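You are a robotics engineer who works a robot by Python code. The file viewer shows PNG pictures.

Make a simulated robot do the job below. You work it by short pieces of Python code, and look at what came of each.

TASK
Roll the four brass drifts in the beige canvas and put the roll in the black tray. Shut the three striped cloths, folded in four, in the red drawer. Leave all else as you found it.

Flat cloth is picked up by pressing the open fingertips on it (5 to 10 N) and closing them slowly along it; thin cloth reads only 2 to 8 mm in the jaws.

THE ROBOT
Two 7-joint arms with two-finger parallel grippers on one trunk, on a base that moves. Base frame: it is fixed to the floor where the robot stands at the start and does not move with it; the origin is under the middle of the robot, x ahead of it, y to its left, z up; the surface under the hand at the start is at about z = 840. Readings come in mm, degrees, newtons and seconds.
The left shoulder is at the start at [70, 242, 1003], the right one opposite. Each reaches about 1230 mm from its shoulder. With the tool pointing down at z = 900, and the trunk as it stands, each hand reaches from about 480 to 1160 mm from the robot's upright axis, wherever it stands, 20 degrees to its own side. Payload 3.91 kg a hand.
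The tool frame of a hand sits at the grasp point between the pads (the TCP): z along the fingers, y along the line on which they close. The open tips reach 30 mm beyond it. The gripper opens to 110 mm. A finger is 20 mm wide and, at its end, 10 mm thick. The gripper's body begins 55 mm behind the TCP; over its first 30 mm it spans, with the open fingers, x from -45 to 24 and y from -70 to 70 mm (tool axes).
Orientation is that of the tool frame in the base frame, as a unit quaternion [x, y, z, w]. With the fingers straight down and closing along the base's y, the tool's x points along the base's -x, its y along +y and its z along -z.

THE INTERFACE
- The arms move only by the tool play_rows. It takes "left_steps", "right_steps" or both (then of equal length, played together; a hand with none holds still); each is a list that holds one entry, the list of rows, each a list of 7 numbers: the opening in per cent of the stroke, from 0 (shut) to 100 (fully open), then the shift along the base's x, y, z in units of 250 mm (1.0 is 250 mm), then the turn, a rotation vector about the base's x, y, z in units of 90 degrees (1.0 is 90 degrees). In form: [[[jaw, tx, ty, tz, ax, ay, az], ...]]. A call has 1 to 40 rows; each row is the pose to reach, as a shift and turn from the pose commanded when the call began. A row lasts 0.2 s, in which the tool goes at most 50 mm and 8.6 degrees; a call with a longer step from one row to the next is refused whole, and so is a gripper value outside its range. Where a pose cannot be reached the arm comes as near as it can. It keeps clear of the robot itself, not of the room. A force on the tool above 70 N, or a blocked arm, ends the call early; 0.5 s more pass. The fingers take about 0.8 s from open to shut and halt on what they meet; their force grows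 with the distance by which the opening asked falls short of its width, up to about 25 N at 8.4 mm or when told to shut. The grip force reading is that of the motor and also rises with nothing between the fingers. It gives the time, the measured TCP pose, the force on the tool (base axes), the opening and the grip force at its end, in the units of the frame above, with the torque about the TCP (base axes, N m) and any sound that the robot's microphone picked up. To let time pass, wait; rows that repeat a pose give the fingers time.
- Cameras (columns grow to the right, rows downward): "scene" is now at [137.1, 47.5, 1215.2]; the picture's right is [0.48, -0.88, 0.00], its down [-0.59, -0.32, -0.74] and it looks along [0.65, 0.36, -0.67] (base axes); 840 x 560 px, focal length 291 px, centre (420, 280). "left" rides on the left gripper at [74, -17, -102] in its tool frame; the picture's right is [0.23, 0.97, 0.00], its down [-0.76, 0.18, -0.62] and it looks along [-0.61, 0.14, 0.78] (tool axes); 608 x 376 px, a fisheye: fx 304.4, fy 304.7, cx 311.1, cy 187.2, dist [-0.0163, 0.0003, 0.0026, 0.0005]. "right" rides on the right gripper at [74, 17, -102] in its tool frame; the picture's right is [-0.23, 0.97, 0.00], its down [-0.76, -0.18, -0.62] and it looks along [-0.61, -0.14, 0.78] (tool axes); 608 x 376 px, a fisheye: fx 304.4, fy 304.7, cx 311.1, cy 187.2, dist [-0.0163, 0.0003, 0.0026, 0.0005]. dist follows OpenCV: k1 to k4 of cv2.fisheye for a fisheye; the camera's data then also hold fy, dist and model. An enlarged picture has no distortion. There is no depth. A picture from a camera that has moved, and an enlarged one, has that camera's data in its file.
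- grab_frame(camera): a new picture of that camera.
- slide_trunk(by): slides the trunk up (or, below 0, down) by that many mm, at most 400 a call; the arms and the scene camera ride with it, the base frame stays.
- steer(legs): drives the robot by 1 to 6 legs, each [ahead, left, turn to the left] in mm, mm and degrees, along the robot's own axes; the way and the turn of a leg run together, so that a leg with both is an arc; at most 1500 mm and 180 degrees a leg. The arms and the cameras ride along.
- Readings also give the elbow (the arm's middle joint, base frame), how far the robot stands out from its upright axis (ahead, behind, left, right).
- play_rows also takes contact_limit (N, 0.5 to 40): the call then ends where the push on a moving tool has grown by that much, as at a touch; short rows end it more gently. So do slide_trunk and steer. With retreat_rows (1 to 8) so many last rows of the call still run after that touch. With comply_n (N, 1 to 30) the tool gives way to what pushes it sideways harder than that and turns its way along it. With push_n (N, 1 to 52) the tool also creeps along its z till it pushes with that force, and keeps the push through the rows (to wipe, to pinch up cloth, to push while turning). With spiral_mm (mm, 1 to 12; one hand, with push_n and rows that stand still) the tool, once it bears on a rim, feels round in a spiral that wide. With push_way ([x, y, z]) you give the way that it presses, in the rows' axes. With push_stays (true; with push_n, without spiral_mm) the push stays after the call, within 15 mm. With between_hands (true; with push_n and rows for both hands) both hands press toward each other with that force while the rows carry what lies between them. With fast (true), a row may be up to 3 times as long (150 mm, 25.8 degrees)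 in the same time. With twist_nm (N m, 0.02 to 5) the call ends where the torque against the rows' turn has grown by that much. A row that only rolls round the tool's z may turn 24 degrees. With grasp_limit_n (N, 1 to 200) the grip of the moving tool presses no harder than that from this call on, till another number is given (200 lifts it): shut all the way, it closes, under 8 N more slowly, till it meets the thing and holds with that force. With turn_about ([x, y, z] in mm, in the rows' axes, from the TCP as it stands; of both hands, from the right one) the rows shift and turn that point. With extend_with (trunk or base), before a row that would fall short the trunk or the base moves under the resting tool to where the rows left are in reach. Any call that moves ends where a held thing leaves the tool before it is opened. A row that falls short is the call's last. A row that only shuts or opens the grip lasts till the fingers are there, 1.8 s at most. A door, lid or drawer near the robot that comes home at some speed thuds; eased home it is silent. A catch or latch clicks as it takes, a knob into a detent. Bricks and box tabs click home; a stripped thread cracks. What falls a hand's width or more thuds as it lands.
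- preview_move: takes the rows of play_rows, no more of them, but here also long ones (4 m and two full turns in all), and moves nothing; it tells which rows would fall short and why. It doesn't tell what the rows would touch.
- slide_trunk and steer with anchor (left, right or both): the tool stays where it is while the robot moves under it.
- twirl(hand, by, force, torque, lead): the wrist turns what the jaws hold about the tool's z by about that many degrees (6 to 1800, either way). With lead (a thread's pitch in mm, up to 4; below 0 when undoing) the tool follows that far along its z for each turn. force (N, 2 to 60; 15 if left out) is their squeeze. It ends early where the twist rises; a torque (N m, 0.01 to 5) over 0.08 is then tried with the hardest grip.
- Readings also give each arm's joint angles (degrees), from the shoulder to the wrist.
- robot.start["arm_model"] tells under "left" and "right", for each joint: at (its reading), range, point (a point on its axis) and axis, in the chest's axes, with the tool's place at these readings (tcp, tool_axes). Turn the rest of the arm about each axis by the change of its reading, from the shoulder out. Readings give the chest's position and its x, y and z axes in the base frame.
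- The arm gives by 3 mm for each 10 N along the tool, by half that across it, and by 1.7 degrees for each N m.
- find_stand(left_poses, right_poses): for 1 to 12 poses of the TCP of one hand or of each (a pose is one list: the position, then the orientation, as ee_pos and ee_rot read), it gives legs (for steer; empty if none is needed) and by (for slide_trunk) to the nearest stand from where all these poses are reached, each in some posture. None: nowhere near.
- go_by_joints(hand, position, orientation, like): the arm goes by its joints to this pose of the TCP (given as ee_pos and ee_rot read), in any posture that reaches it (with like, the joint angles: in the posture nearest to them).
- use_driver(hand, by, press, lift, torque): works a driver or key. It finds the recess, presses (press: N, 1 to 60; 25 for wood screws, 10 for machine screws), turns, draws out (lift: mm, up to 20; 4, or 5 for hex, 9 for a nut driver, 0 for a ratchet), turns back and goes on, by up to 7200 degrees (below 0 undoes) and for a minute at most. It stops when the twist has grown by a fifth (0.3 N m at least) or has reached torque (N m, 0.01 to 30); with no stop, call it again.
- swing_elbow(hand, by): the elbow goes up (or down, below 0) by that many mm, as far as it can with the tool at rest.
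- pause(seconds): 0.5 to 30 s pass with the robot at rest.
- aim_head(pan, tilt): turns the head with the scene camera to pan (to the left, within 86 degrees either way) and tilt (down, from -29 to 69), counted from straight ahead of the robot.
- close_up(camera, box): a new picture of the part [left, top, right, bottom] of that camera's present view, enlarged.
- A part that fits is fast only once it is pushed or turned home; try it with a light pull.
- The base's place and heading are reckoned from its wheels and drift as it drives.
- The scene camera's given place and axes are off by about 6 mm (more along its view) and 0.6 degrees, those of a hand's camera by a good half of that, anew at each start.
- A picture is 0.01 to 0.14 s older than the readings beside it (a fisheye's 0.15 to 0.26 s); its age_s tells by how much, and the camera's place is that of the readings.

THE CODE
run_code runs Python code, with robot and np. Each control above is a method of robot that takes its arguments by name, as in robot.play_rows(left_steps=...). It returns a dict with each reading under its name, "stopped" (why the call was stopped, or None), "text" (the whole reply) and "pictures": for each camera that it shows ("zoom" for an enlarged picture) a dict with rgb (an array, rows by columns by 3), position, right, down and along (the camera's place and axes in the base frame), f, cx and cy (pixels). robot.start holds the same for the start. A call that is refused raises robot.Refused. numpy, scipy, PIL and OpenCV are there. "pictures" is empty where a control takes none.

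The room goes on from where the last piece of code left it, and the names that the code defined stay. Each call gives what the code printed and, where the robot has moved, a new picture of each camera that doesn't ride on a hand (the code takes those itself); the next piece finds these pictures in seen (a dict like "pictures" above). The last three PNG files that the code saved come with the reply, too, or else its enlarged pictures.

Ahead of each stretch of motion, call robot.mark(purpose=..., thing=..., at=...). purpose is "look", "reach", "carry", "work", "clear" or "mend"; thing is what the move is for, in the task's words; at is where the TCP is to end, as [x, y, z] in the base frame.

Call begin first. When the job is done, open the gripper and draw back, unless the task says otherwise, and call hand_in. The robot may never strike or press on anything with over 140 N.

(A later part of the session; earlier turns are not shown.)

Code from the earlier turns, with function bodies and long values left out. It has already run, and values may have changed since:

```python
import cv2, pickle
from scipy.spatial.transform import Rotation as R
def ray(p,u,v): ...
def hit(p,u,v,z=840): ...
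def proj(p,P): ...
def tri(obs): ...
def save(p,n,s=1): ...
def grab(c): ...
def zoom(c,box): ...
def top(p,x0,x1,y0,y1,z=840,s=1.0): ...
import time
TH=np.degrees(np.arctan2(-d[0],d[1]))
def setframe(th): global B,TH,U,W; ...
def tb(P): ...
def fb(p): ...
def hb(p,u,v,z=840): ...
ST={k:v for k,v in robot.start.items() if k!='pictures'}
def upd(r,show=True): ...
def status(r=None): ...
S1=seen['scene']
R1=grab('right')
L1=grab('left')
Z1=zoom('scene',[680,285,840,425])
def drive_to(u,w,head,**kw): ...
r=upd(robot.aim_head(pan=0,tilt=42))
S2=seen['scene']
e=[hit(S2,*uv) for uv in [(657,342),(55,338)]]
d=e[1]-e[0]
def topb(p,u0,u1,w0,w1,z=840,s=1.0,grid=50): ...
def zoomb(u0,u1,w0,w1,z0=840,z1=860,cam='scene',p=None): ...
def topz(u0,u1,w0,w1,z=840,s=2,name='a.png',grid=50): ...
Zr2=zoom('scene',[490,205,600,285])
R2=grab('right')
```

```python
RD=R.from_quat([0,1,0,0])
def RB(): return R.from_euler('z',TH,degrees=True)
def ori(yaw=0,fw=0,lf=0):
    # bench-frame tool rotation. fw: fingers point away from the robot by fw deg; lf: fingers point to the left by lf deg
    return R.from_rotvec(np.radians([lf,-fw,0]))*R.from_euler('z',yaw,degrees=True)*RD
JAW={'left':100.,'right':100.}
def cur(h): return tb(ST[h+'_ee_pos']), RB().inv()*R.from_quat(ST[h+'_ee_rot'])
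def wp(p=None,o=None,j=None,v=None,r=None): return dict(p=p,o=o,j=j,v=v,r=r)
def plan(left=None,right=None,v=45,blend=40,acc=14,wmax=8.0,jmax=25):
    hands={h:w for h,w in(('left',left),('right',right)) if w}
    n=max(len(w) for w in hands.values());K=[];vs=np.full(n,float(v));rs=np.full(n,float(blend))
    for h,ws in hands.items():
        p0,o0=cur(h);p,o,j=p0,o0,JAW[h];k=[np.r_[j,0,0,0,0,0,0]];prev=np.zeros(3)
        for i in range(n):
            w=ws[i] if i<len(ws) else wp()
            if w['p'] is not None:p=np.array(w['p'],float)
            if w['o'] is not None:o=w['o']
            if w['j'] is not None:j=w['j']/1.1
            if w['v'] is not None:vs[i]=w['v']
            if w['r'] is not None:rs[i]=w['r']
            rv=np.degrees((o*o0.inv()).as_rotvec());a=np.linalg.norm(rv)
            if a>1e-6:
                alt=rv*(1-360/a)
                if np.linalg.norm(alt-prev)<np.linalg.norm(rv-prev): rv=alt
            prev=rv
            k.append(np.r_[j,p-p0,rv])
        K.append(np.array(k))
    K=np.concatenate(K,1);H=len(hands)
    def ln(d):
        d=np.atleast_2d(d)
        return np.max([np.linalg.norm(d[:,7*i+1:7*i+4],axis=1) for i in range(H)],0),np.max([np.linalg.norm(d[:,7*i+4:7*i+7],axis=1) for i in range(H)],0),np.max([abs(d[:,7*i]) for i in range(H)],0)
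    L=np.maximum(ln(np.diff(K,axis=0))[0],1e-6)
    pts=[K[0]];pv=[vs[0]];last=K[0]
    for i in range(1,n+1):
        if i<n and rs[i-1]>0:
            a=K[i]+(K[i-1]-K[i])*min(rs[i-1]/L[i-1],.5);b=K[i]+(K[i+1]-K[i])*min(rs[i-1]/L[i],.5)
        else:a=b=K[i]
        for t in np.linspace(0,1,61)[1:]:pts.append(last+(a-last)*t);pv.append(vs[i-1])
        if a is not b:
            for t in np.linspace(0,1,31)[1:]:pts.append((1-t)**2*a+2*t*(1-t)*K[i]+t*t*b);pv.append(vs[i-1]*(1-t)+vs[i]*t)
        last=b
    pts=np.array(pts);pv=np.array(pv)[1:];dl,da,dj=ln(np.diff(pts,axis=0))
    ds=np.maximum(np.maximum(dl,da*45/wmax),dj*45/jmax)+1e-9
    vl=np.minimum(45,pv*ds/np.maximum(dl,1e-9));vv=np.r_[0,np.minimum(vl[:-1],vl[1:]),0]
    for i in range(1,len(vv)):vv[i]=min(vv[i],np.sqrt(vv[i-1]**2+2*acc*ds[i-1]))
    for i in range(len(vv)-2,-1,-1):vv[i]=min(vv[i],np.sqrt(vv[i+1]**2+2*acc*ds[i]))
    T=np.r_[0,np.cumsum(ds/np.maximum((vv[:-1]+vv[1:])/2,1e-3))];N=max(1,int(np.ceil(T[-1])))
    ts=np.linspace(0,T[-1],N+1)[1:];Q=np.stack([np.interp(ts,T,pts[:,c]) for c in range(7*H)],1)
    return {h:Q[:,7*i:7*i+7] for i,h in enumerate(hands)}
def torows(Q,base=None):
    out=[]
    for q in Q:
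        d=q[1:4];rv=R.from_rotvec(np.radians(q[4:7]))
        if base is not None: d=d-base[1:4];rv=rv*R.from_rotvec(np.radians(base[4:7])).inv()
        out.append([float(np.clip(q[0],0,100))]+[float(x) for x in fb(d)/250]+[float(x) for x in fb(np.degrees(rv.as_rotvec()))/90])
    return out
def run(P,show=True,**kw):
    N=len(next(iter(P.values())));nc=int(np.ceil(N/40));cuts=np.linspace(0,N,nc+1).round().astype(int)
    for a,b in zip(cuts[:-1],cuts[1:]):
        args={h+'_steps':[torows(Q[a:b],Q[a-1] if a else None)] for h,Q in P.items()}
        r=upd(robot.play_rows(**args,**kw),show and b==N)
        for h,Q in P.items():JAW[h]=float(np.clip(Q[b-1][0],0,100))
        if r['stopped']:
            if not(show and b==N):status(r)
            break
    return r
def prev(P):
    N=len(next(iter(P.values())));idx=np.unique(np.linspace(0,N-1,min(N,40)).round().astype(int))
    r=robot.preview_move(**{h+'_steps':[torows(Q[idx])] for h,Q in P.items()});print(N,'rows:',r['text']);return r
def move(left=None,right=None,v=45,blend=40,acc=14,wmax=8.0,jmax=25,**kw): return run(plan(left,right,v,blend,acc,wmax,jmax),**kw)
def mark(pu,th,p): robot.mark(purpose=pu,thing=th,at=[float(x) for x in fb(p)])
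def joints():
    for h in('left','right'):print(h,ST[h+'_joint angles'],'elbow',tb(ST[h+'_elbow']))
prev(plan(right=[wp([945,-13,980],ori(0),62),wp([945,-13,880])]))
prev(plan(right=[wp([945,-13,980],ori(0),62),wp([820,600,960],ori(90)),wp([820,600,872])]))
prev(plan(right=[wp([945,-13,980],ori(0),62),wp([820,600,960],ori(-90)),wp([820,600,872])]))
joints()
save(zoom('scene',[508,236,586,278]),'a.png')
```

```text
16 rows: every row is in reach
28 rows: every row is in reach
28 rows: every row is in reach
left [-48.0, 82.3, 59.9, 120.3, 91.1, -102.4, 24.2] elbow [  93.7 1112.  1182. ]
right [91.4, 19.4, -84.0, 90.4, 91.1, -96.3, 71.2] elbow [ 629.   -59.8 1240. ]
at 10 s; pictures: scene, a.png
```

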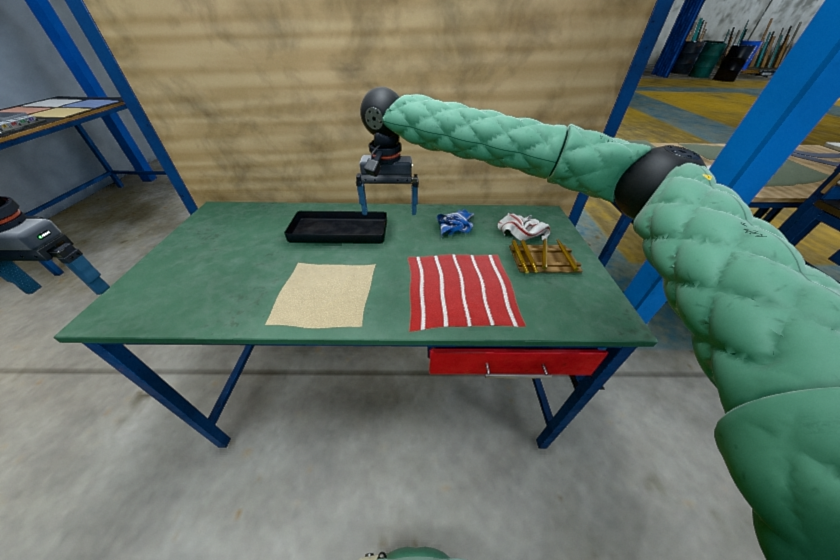

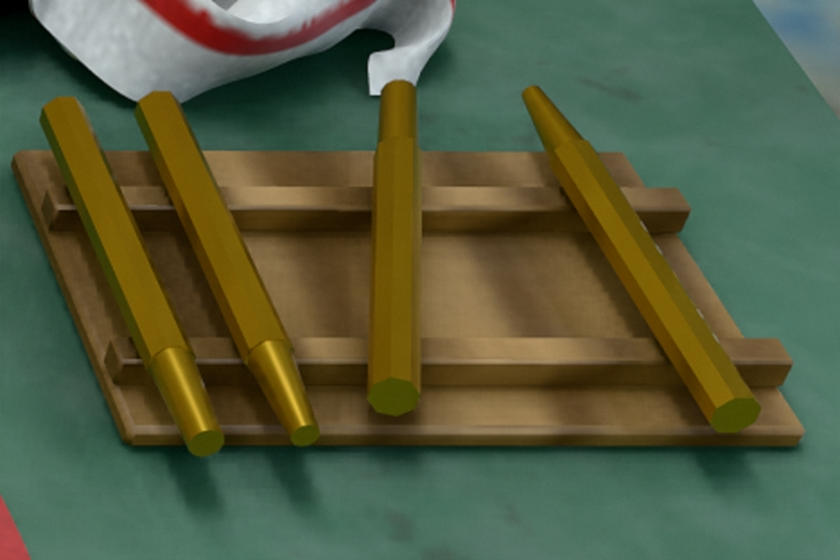

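```python
Zr3=zoom('scene',[508,236,586,278])
mark('reach','brass drifts',[945,-13,882])
r=move(right=[wp([930,20,1010],ori(0),66),wp([945,-13,940])],blend=120)
joints()
R3=grab('right');save(R3,'a.png',1.6)
ZR3=zoom('right',[220,30,460,230]);save(ZR3,'b.png')
```

```text
t=13.4 l: p[ 562.4  949.4 1095.1] F[-0.2 -0.2  0. ] w110.0 g0.0 | r: p[943.5 -12.8 941.6] F[-0.5 -0.   0.2] w67.1 g0.0 |  
   >> right joints allow a turn about the tool's z of: [130.0, -200.0]
left [-47.6, 82.1, 59.3, 120.1, 90.9, -102.2, 23.8] elbow [  92.7 1112.4 1182. ]
right [81.7, 45.5, -86.2, 81.2, 84.6, -86.6, 35.4] elbow [ 507.6 -274.1 1169. ]
at 13 s; pictures: scene, a.png, b.png
```

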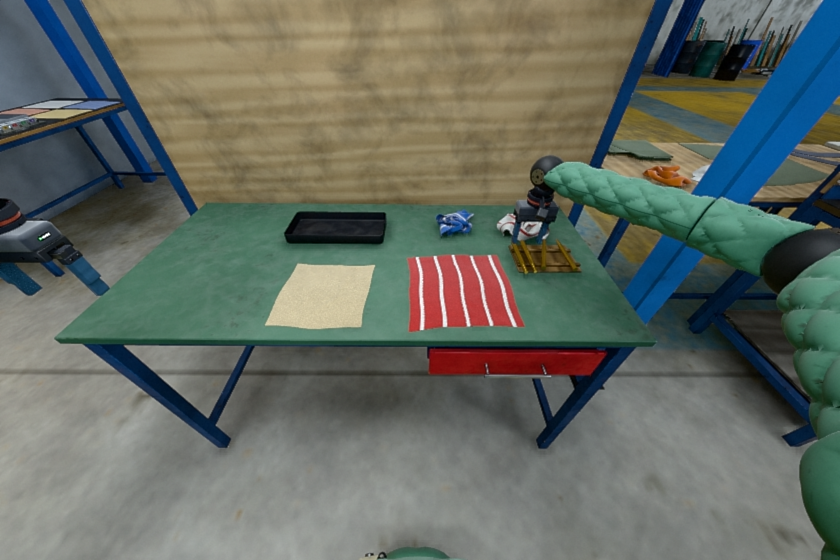

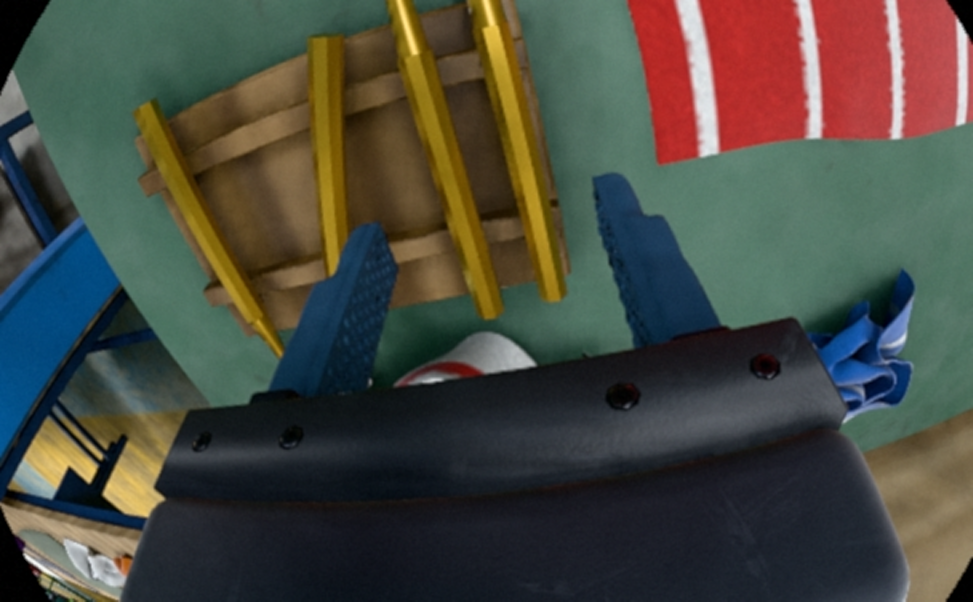

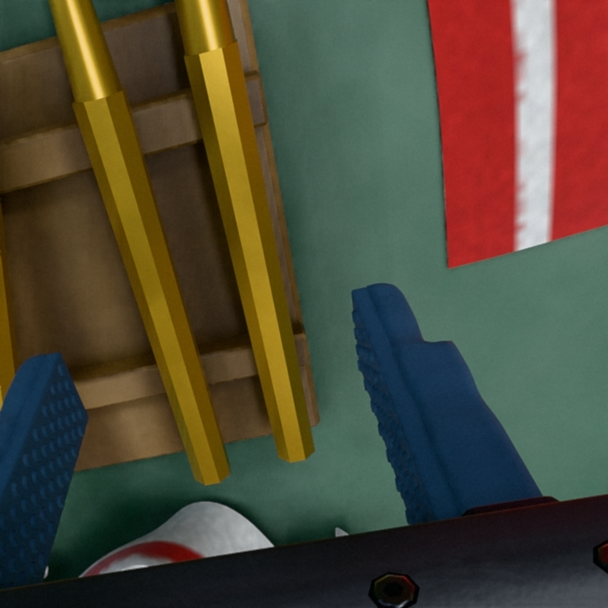

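```python
Zr4=zoom('scene',[508,236,586,278]);save(Zr4,'a.png')
for n,a,b in [('d1 shoulder top',(171,347),(211,53)),('d2 shoulder top',(269,340),(98,100)),('d1 far top',(59,97),(290,462)),('d2 far top',(158,92),(211,485)),('rail near L top near',(111,352),(259,71)),('rail far L top far',(43,190),(306,360)),('board FL',(17,151),(319,424))]:
    P,e=tri([(Zr3,*a),(ZR3,*b)]);print(n,tb(P),np.round(e,1))
print('red FR',[tb(tri([(Zr2,90,349),(ZR3,448,267)])[0])],hb(Zr2,90,349),hb(ZR3,448,267))
save(topb(R3,840,1060,-200,60,z=858,s=3.5,grid=20),'b.png')
save(topb(Zr4,840,1060,-200,60,z=858,s=3.5,grid=20),'c.png')
p,o=cur('right');print(o.as_matrix().round(3).tolist())
for sy in(-1,1):
    for sx in(-1,1):
        print(sy,sx,proj(ZR3,fb(p+o.apply([sx*10,sy*33.5,30]))))
```

```text
d1 shoulder top [890.5   0.8 860.6] [4.2 4.2]
d2 shoulder top [893.4 -28.7 861.7] [4.4 4.4]
d1 far top [1033.5   -2.9  847.3] [3.8 3.8]
d2 far top [1035.9  -35.7  848.7] [3.3 3.3]
rail near L top near [898.9  12.7 850.8] [5.4 5.4]
rail far L top far [993.2  10.2 840. ] [3.6 3.6]
board FL [1028.2    9.9  831. ] [2.1 2.1]
red FR [array([973.2,  62.4, 829.4])] [961.9  68.1 840. ] [966.5  57.9 840. ]
[[-1.0, 0.001, -0.002], [0.001, 1.0, 0.002], [0.002, 0.002, -1.0]]
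-1 -1 [102.1 419.7]
-1 1 [ 73.1 351. ]
1 -1 [370.5 367.6]
1 1 [362.8 289.8]
at 13 s; pictures: a.png, b.png, c.png
```

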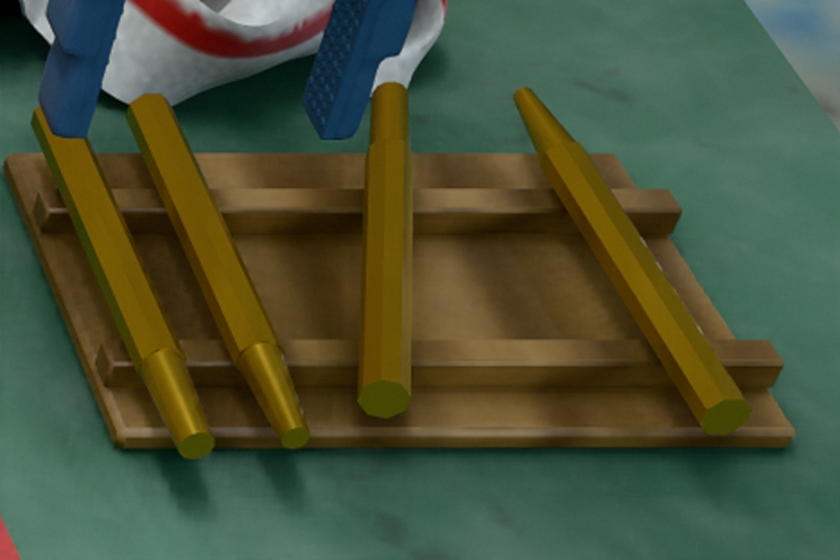

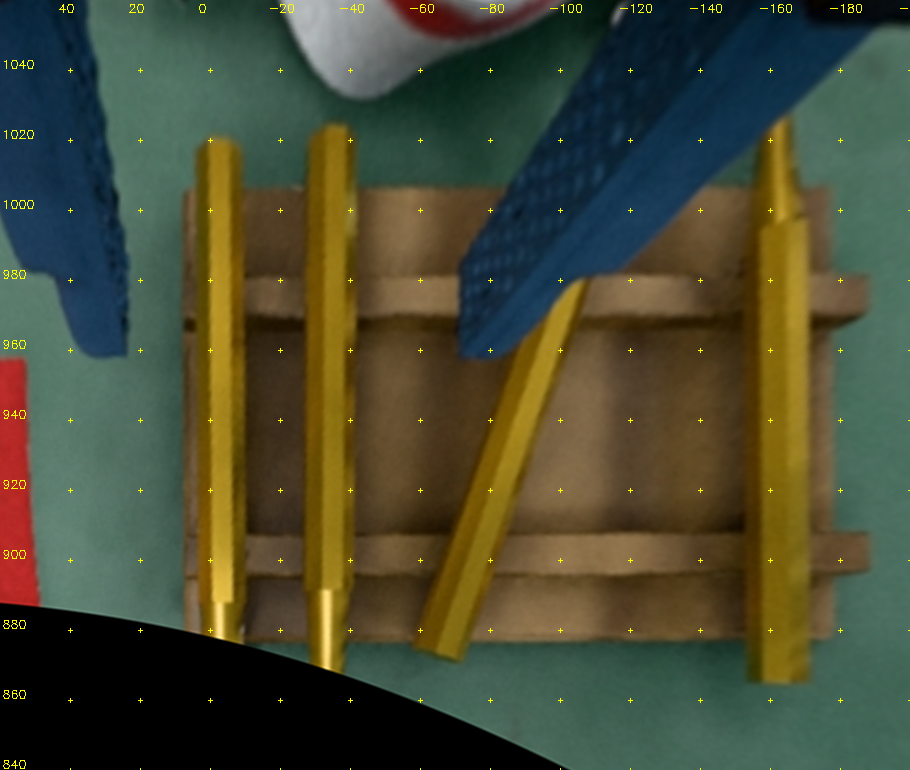

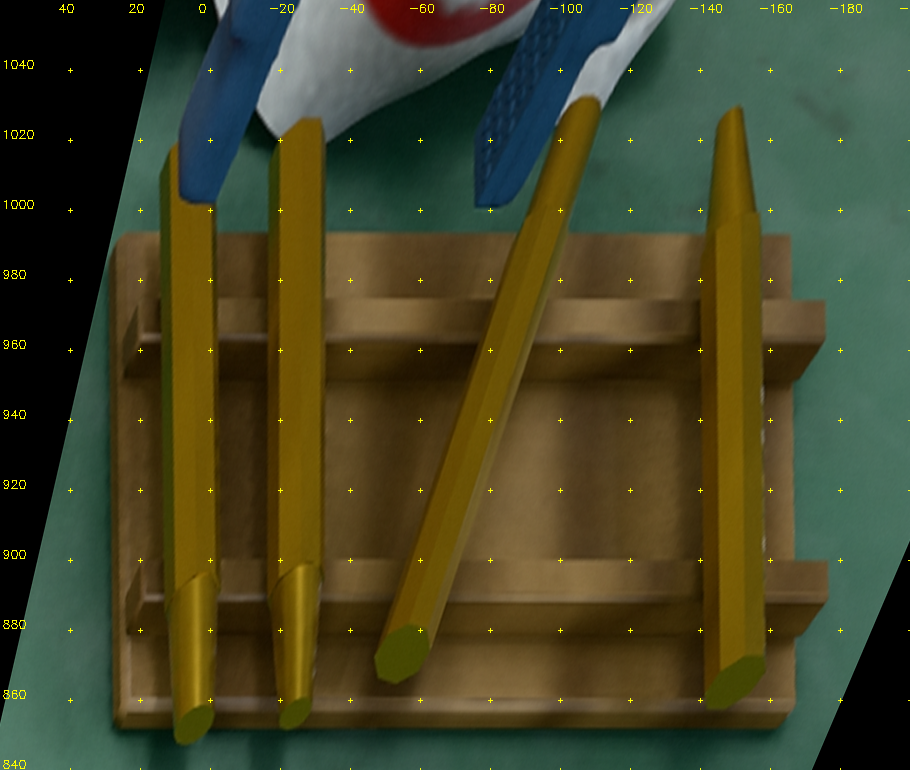

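```python
print([proj(Zr4,fb(p+o.apply([10,sy*38.5,30]))) for sy in(1,-1)])
r=move(right=[wp([945,-16,903],ori(0),60)])
R4=grab('right');ZR4=zoom('right',[150,0,450,230]);save(ZR4,'a.png',1.5)
save(topb(R4,840,1060,-200,60,z=858,s=3.5,grid=20),'b.png')
Zr5=zoom('scene',[508,236,586,278]);save(Zr5,'c.png')
```

```text
[array([ 93.2, 123.1]), array([358.5, 123.3])]
t=14.6 l: p[ 562.3  949.3 1095.2] F[-0.3 -0.1  0. ] w110.0 g0.1 | r: p[944.6 -16.5 902.8] F[-0.4  0.   0.1] w61.0 g0.1 |  
   >> right joints allow a turn about the tool's z of: [140.0, -200.0]
at 15 s; pictures: scene, a.png, b.png, c.png
```

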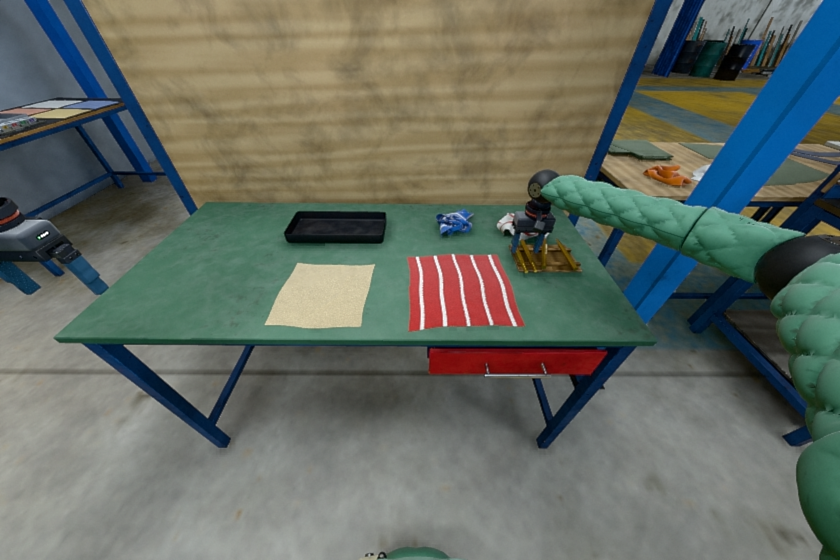

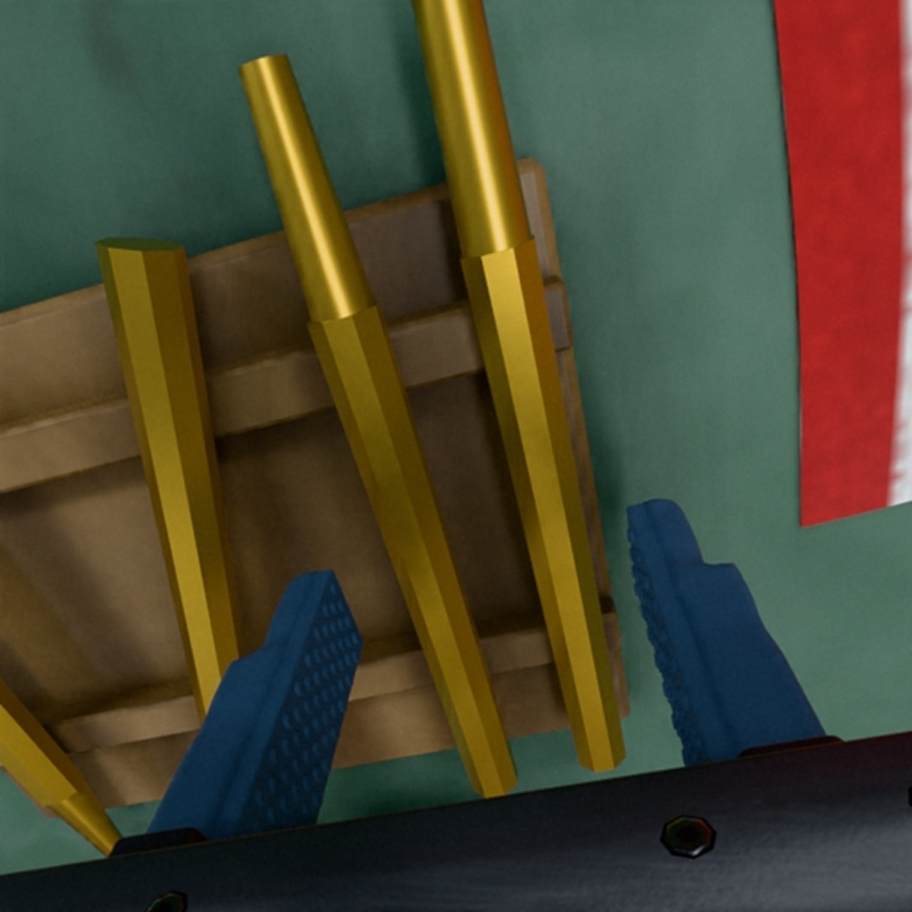

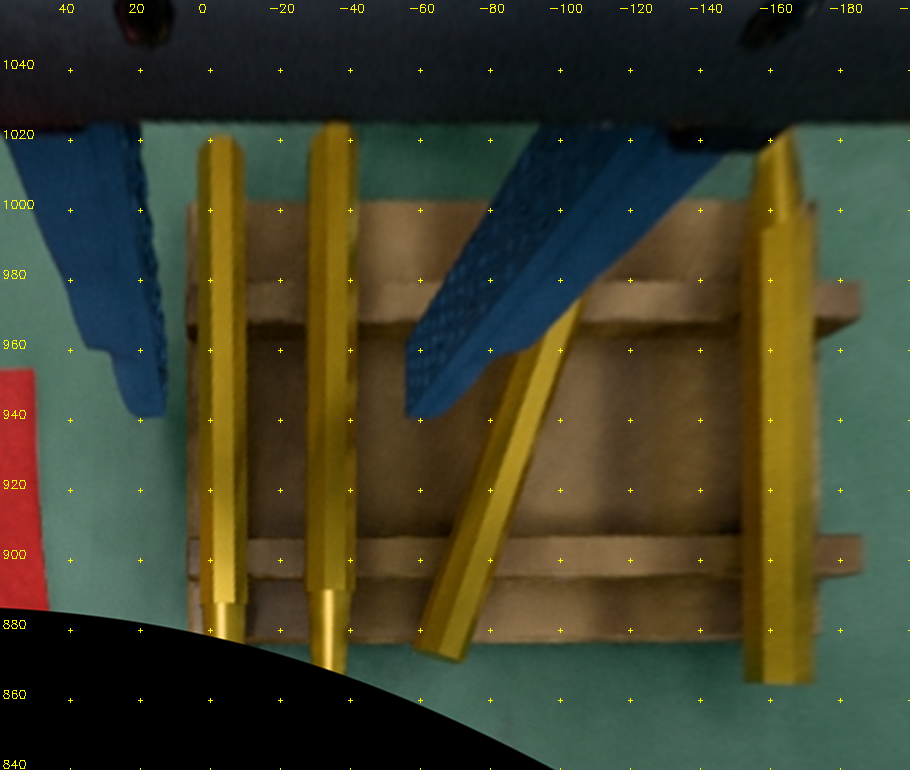

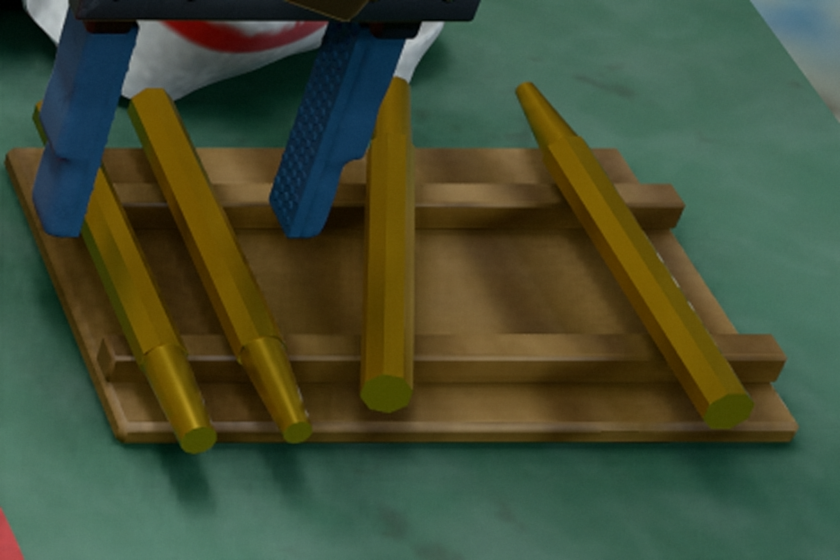

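```python
for n,a,b in [('d1 sh',(211,53),(499,253)),('d2 sh',(98,100),(344,318)),('d1 far',(290,462),(597,771)),('d2 far',(211,485),(490,797)),('rail near',(259,71),(562,278)),('board FL',(319,424),(629,715)),('red',(448,267),(802,526))]:
    P,e=tri([(ZR3,*a),(ZR4,b[0]/1.5,b[1]/1.5)]);print(n,tb(P),np.round(e,1))
def sweep(pa,pb,u0,u1,w0,w1,zs,s=2):
    out=[]
    for z in zs:
        a,b=[cv2.cvtColor(topb(p,u0,u1,w0,w1,z,s,0),cv2.COLOR_RGB2GRAY).astype(float) for p in(pa,pb)]
        a,b=[cv2.GaussianBlur(x,(0,0),1.5)-cv2.GaussianBlur(x,(0,0),8) for x in(a,b)]
        out.append((a*b).sum()/np.sqrt((a*a).sum()*(b*b).sum()))
    return zs[int(np.argmax(out))],round(max(out),2)
print('red',sweep(R3,R4,900,980,45,200,np.arange(825,855,.5)))
print('rail',sweep(R3,R4,885,915,-150,-90,np.arange(835,870,.5)))
print('d4',sweep(R3,R4,915,950,-180,-145,np.arange(835,875,.5)))
p,o=cur('right');print([proj(Zr5,fb(p+o.apply([10,sy*35.5,30]))) for sy in(1,-1)])
print(hb(ZR4,263/1.5,60/1.5,858))
```

```text
d1 sh [891.3  -3.9 835.5] [0. 0.]
d2 sh [892.2 -33.8 858.1] [0.2 0.2]
d1 far [1019.3   -4.7  860.4] [0.1 0.1]
d2 far [1024.8  -36.8  858.7] [0.8 0.8]
rail near [899.    8.1 833.1] [0.2 0.2]
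board FL [1026.     8.2  831.6] [0.2 0.2]
red [971.5  60.6 829.6] [0. 0.]
red (np.float64(827.5), np.float64(0.99))
rail (np.float64(845.0), np.float64(0.95))
d4 (np.float64(835.0), np.float64(0.66))
[array([ 86.9, 223.2]), array([325. , 222.8])]
[855.1 -33.2 858. ]
at 15 s; pictures: none, as the robot has not moved
```

```python
ZT=829.5
r=move(right=[wp([945,-17,874.5],ori(0),60)],v=20)
def grip(left=None,right=None,n=6,hold=2,**kw):
    args={}
    for h,j in(('left',left),('right',right)):
        if j is None: continue
        js=list(np.linspace(JAW[h],j/1.1,n+1)[1:])+[j/1.1]*hold
        args[h+'_steps']=[[[float(np.clip(x,0,100)),0,0,0,0,0,0] for x in js]];JAW[h]=j/1.1
    return upd(robot.play_rows(**args,**kw))
r=grip(right=0,n=9,hold=1)
R5=grab('right');ZR5=zoom('right',[150,0,450,230]);save(ZR5,'a.png',1.5)
save(zoom('scene',[508,236,586,278]),'c.png')
```

```text
t=15.6 l: p[ 561.8  949.7 1095.1] F[ 0.2 -0.1 -0.3] w110.0 g0.0 | r: p[945.4 -16.  878.1] F[-1.2 -0.9  6.8] w61.2 g0.0 |  
   >> right joints allow a turn about the tool's z of: [140.0, -200.0]
t=38.2 l: p[ 562.2  949.5 1095.2] F[ 0.   0.  -0.1] w110.0 g0.0 | r: p[945.7 -16.5 878.3] F[1.1 0.  8.6] w25.5 g24.7 |  
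   >> right joints allow a turn about the tool's z of: [140.0, -200.0]
at 39 s; pictures: scene, a.png, c.png
```

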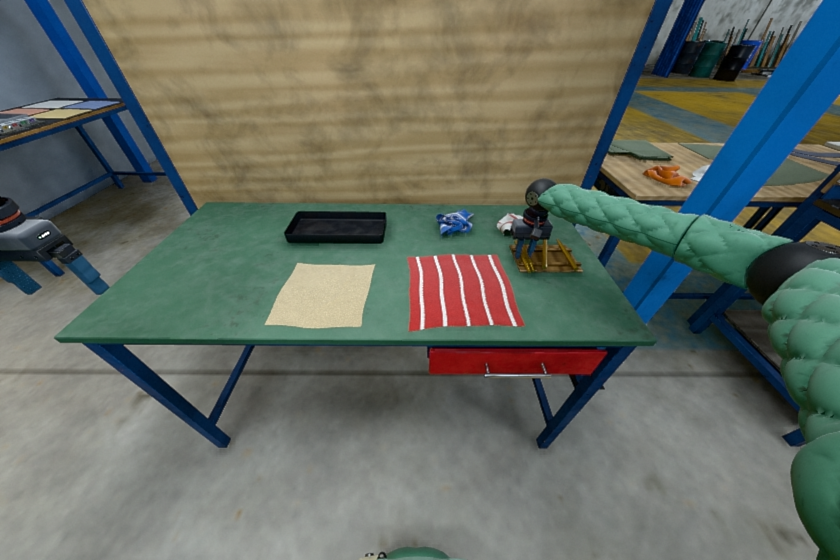

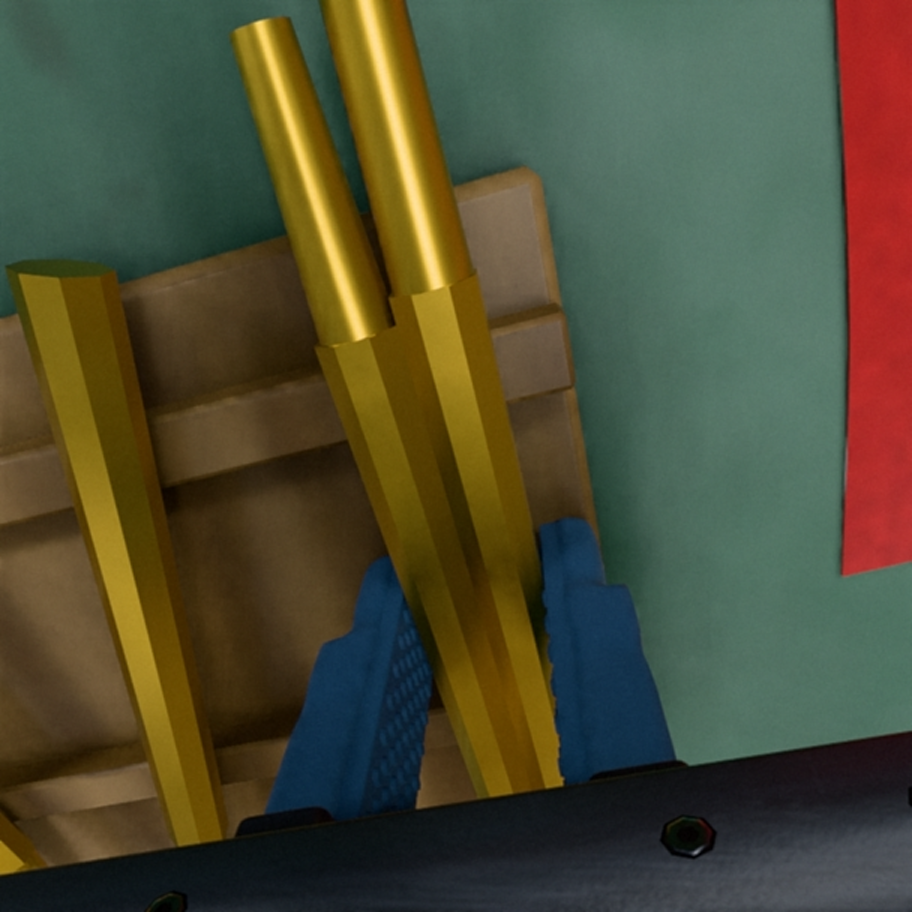

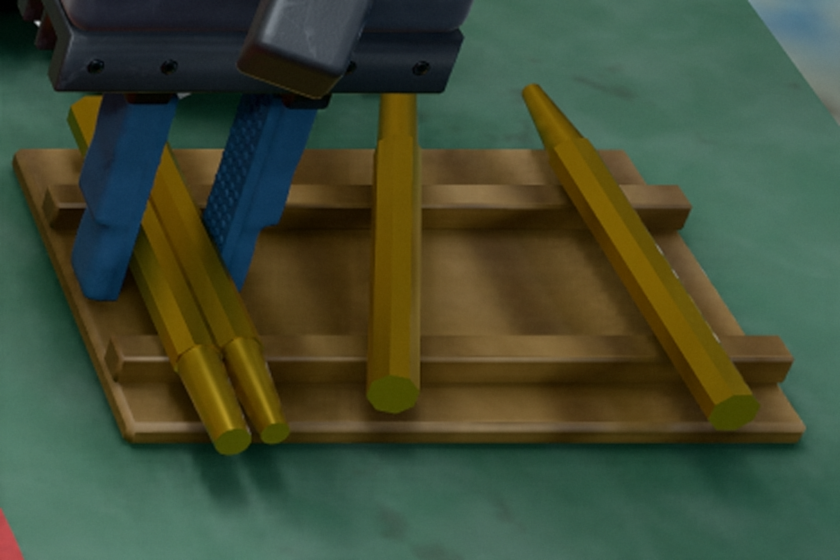

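```python
Zr6=zoom('scene',[508,236,586,278]);R5=grab('right')
p,o=cur('right');print(p,[proj(Zr6,fb(p+o.apply([10,sy*17.7,30]))) for sy in(1,-1)])
def height(Z,base,topuv,z0):
    P=hit(Z,*base,z0);zs=np.arange(z0-40,z0+60,.1)
    e=[abs(proj(Z,[P[0],P[1],z])[1]-topuv[1]) for z in zs];return zs[np.argmin(e)]-z0
print('rail h',height(Zr6,(600,379),(600,358),848),'board',height(Zr6,(600,443),(600,431),840))
print('rail',hb(Zr6,600,379,848),hb(Zr6,600,358,858),hb(Zr6,600,335,858))
print('red by z',[(z,hb(R5,*proj(R5,hit(ZR5,843/1.5,575/1.5,z)),z),hb(ZR3,448,267,z),hb(Zr2,90,349,z)) for z in(830,835,840,845)])
save(topb(R5,840,1060,-200,60,z=858,s=3.5,grid=20),'b.png')
```

```text
[945.7 -16.5 878.3] [array([126. , 286.3]), array([242.4, 286.2])]
rail h 7.900000000010891 board 4.500000000010118
rail [ 891.9 -126.8  848. ] [ 889.4 -122.5  858. ] [ 900.  -126.4  858. ]
red by z [(830, array([973.4,  62. , 830. ]), array([971.3,  60.6, 830. ]), array([974.9,  63.6, 830. ])), (835, array([970. ,  59.9, 835. ]), array([968.9,  59.3, 835. ]), array([968.4,  65.9, 835. ])), (840, array([966.6,  57.9, 840. ]), array([966.5,  57.9, 840. ]), array([961.9,  68.1, 840. ])), (845, array([963.2,  55.8, 845. ]), array([964.1,  56.6, 845. ]), array([955.4,  70.4, 845. ]))]
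at 41 s; pictures: b.png
```

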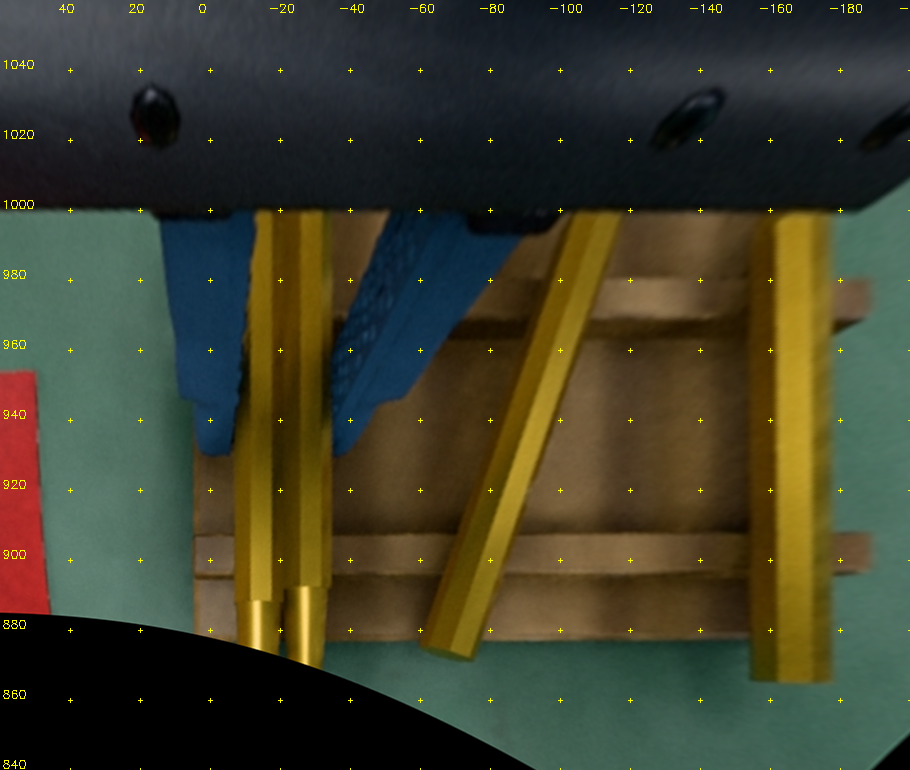

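```python
ZT=840.
_grab=grab
def fresh(): time.sleep(0.45)
mark('mend','brass drifts',[945,-17,884.5])
r=grip(right=31,n=1,hold=0)
r=move(right=[wp([945.5,-16.5,886.5])],v=10)
r=grip(right=0,n=1,hold=0)
mark('carry','brass drifts',[820,600,872])
p,o=cur('right')
r=move(right=[wp(p+[0,0,14])],v=15)
fresh()
ZR6=zoom('right',[150,0,450,230]);save(ZR6,'a.png',1.5)
save(zoom('scene',[508,236,586,278]),'c.png')
print(r['text'])
```

```text
t=43.1 l: p[ 562.5  949.5 1095.1] F[-0.1  0.  -0.2] w110.0 g0.1 | r: p[944.9 -17.9 878.3] F[0.2 0.2 0.8] w30.5 g0.1 |  
   >> right joints allow a turn about the tool's z of: [140.0, -200.0]
t=43.9 l: p[ 562.4  949.4 1095.1] F[ 0.1 -0.  -0.3] w110.0 g0.1 | r: p[945.8 -16.  882.7] F[-0.3 -0.1  0.1] w30.5 g0.0 |  
   >> right joints allow a turn about the tool's z of: [140.0, -200.0]
t=49.1 l: p[ 562.4  949.4 1095.1] F[ 0.   0.1 -0.3] w110.0 g0.1 | r: p[945.9 -15.2 882.4] F[-0.3  0.1  0.1] w25.5 g24.4 |  
   >> right joints allow a turn about the tool's z of: [140.0, -200.0]
t=50.2 l: p[ 562.6  949.5 1095.1] F[ 0.   0.  -0.4] w110.0 g0.1 | r: p[946.3 -14.9 895.9] F[-0.3  0.2 -3.2] w25.5 g24.9 |  
   >> right joints allow a turn about the tool's z of: [140.0, -200.0]
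t: 50.2
left_ee_pos: [200.2, 1085.3, 1095.1]
left_ee_rot: [-0.174, 0.985, 0.0, -0.002]
left_contact_force: [0.0, 0.0, -0.4]
left_torque: [0.01, -0.01, 0.01]
left_width: 110.0
left_finger_force: 0.1
left_joint angles: [-47.5, 82.2, 59.4, 120.1, 91.0, -102.4, 23.8]
left_elbow: [-296.0, 1076.0, 1181.0]
right_ee_pos: [893.3, 312.7, 895.9]
right_ee_rot: [-0.176, 0.984, -0.001, 0.0]
right_contact_force: [-0.4, 0.1, -3.2]
right_torque: [-0.01, -0.08, -0.01]
right_width: 25.5
right_finger_force: 24.9
right_joint angles: [79.3, 44.8, -87.1, 79.7, 83.1, -83.8, 34.8]
right_elbow: [571.0, -77.0, 1149.0]
right joints allow a turn about the tool's z of: [140.0, -200.0]
trunk travel left (down, up): [-668.0, 272.0]
robot x, y, heading: [-78.5, 324.3, 19.8]
stands out: [970.0, 270.0, 870.0, 680.0]
chest position: [-69.1, 328.2, 1222.2]
chest axes: [[0.9398, 0.3416, -0.0081], [-0.3417, 0.9398, -0.0018], [0.007, 0.0044, 1.0]]
head pan, tilt: [-0.1, 42.0]
at 51 s; pictures: scene, a.png, c.png
```

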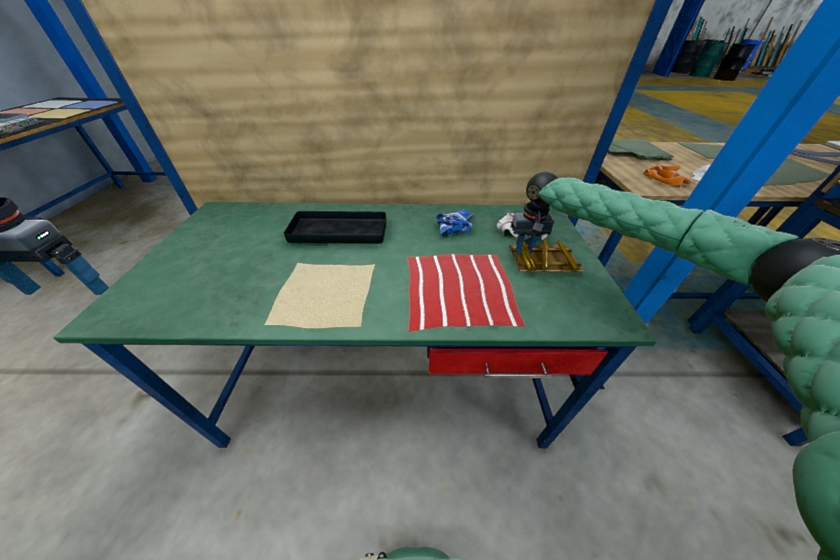

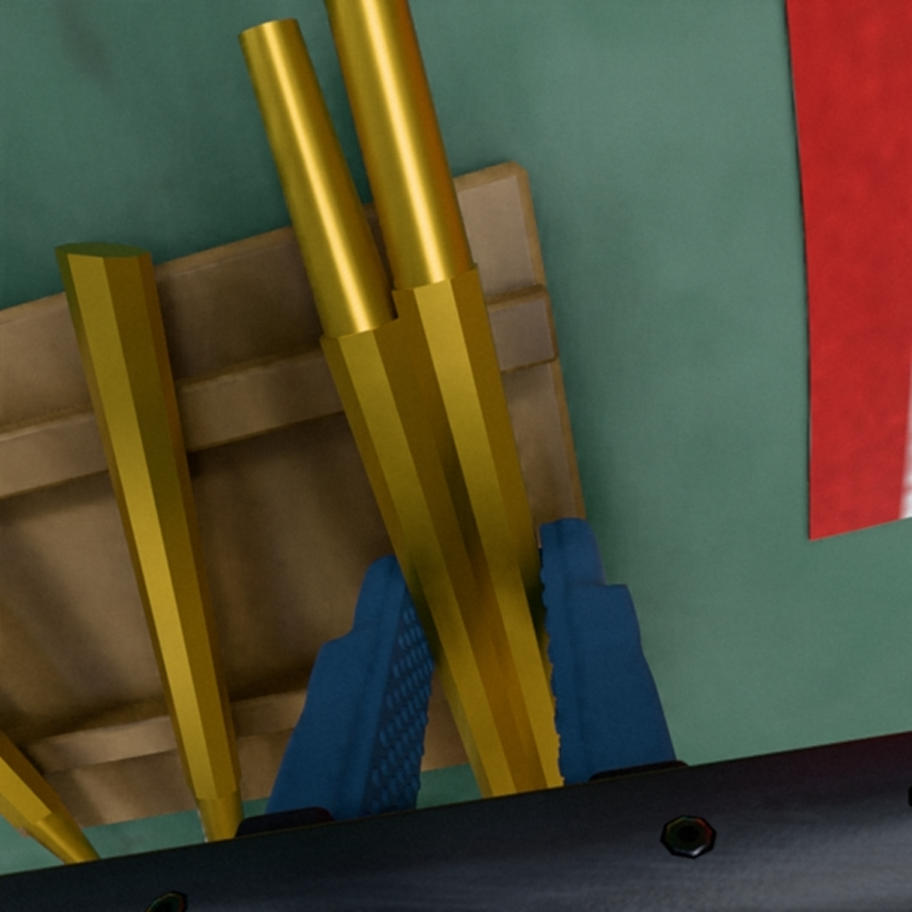

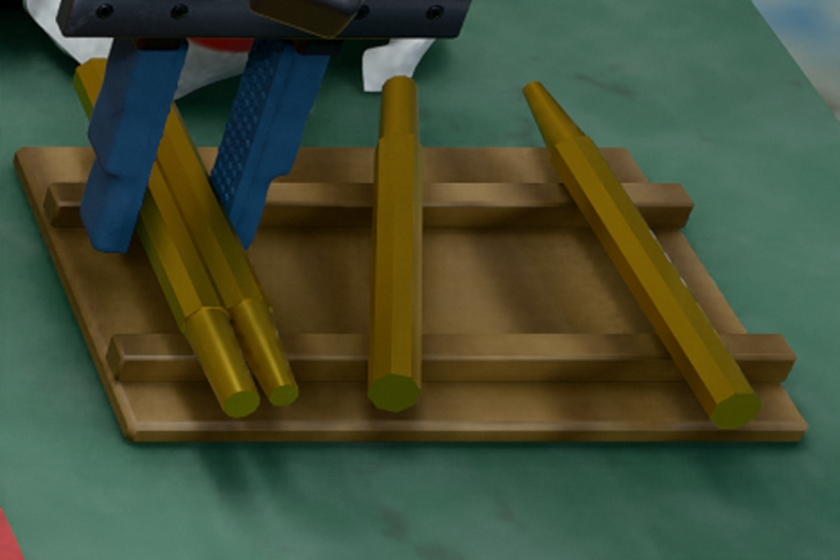

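```python
mark('carry','brass drifts',[812,608,872])
r=move(right=[wp([940,0,945],ori(0)),wp([830,560,960],ori(90)),wp([812,608,925],ori(90))],blend=60)
joints();fresh()
R7=grab('right');save(R7,'a.png',1.6)
save(topb(R7,620,960,430,780,z=841,s=2.5,grid=20),'b.png')
```

```text
t=55.4 l: p[ 562.4  949.3 1095.2] F[-0.  -0.1  0.2] w110.0 g0.0 | r: p[811.3 607.6 924. ] F[-0.3 -0.1 -3.2] w25.5 g24.9 |  
   >> right joints allow a turn about the tool's z of: [190.0, -150.0]
left [-47.5, 82.4, 59.5, 120.6, 91.1, -102.6, 24.5] elbow [  94.9 1112.6 1183. ]
right [82.3, -0.6, -90.7, 75.0, 82.6, -87.1, -14.1] elbow [ 643.6  127.6 1150. ]
at 56 s; pictures: scene, a.png, b.png
```

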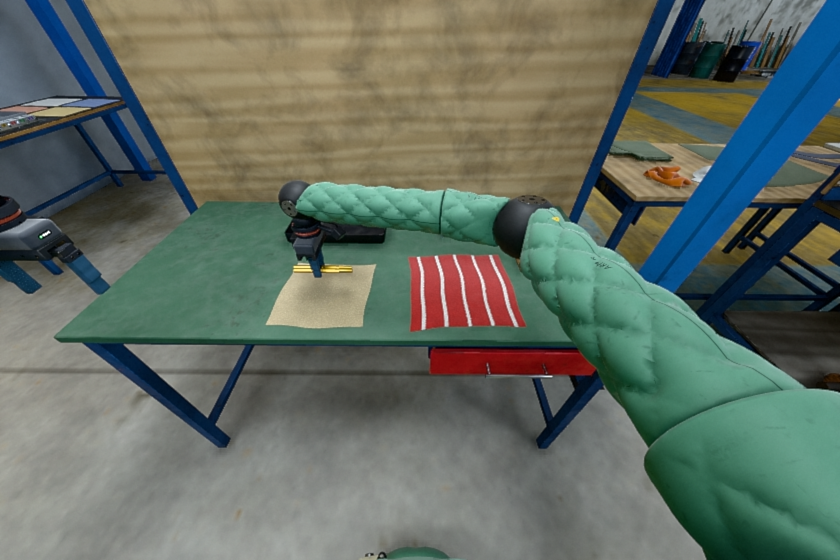

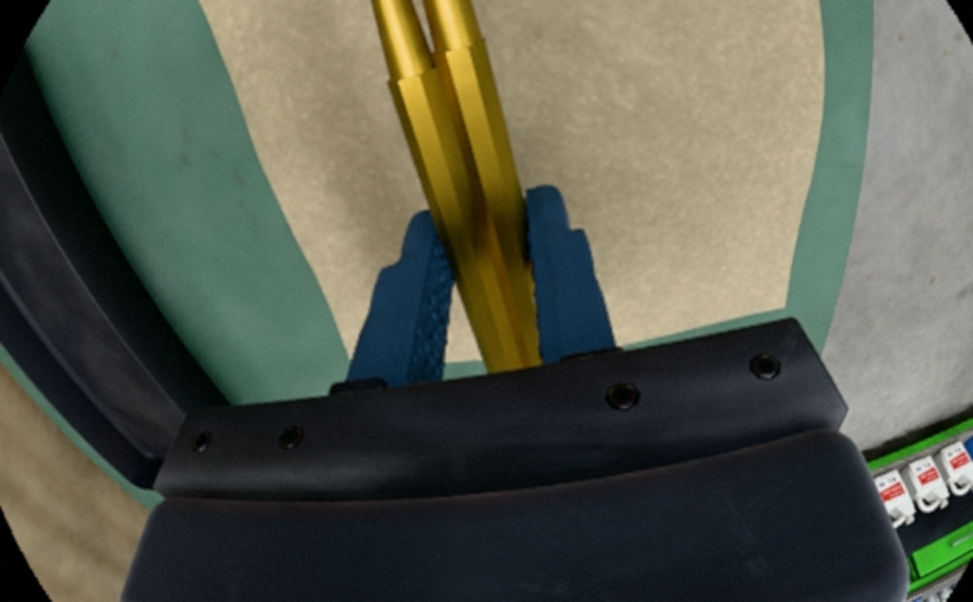

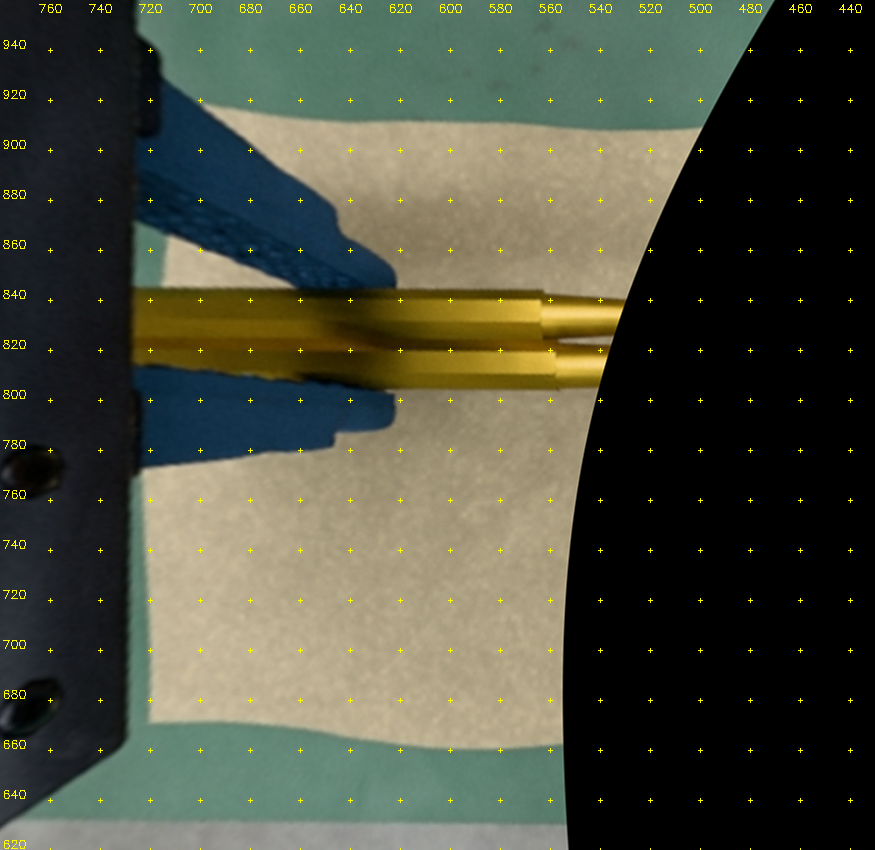

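```python
Zf7=zoom('scene',[255,230,395,335]);P7=cur('right')
r=move(right=[wp([809,604,880],ori(90))])
r=move(right=[wp([809,604,868])],v=3,contact_limit=3)
fresh();R8=grab('right');save(R8,'a.png',1.6);Zf8=zoom('scene',[255,230,395,335]);P8=cur('right');save(Zf8,'b.png');save(Zf7,'c.png')
```

```text
t=59.3 l: p[ 562.3  949.4 1095.2] F[-0.  -0.1  0.2] w110.0 g0.1 | r: p[809.7 603.7 880.4] F[ 0.   0.  -3.2] w25.5 g25.3 |  
   >> right joints allow a turn about the tool's z of: [190.0, -150.0]
t=60.6 l: p[ 562.   949.4 1095.3] F[-0.1 -0.1  0.2] w110.0 g0.0 | r: p[809.2 604.1 871.4] F[ 0.  -0.2  2.9] w25.5 g25.5 |  
   >> right joints allow a turn about the tool's z of: [190.0, -150.0]
at 61 s; pictures: scene, a.png, b.png, c.png
```

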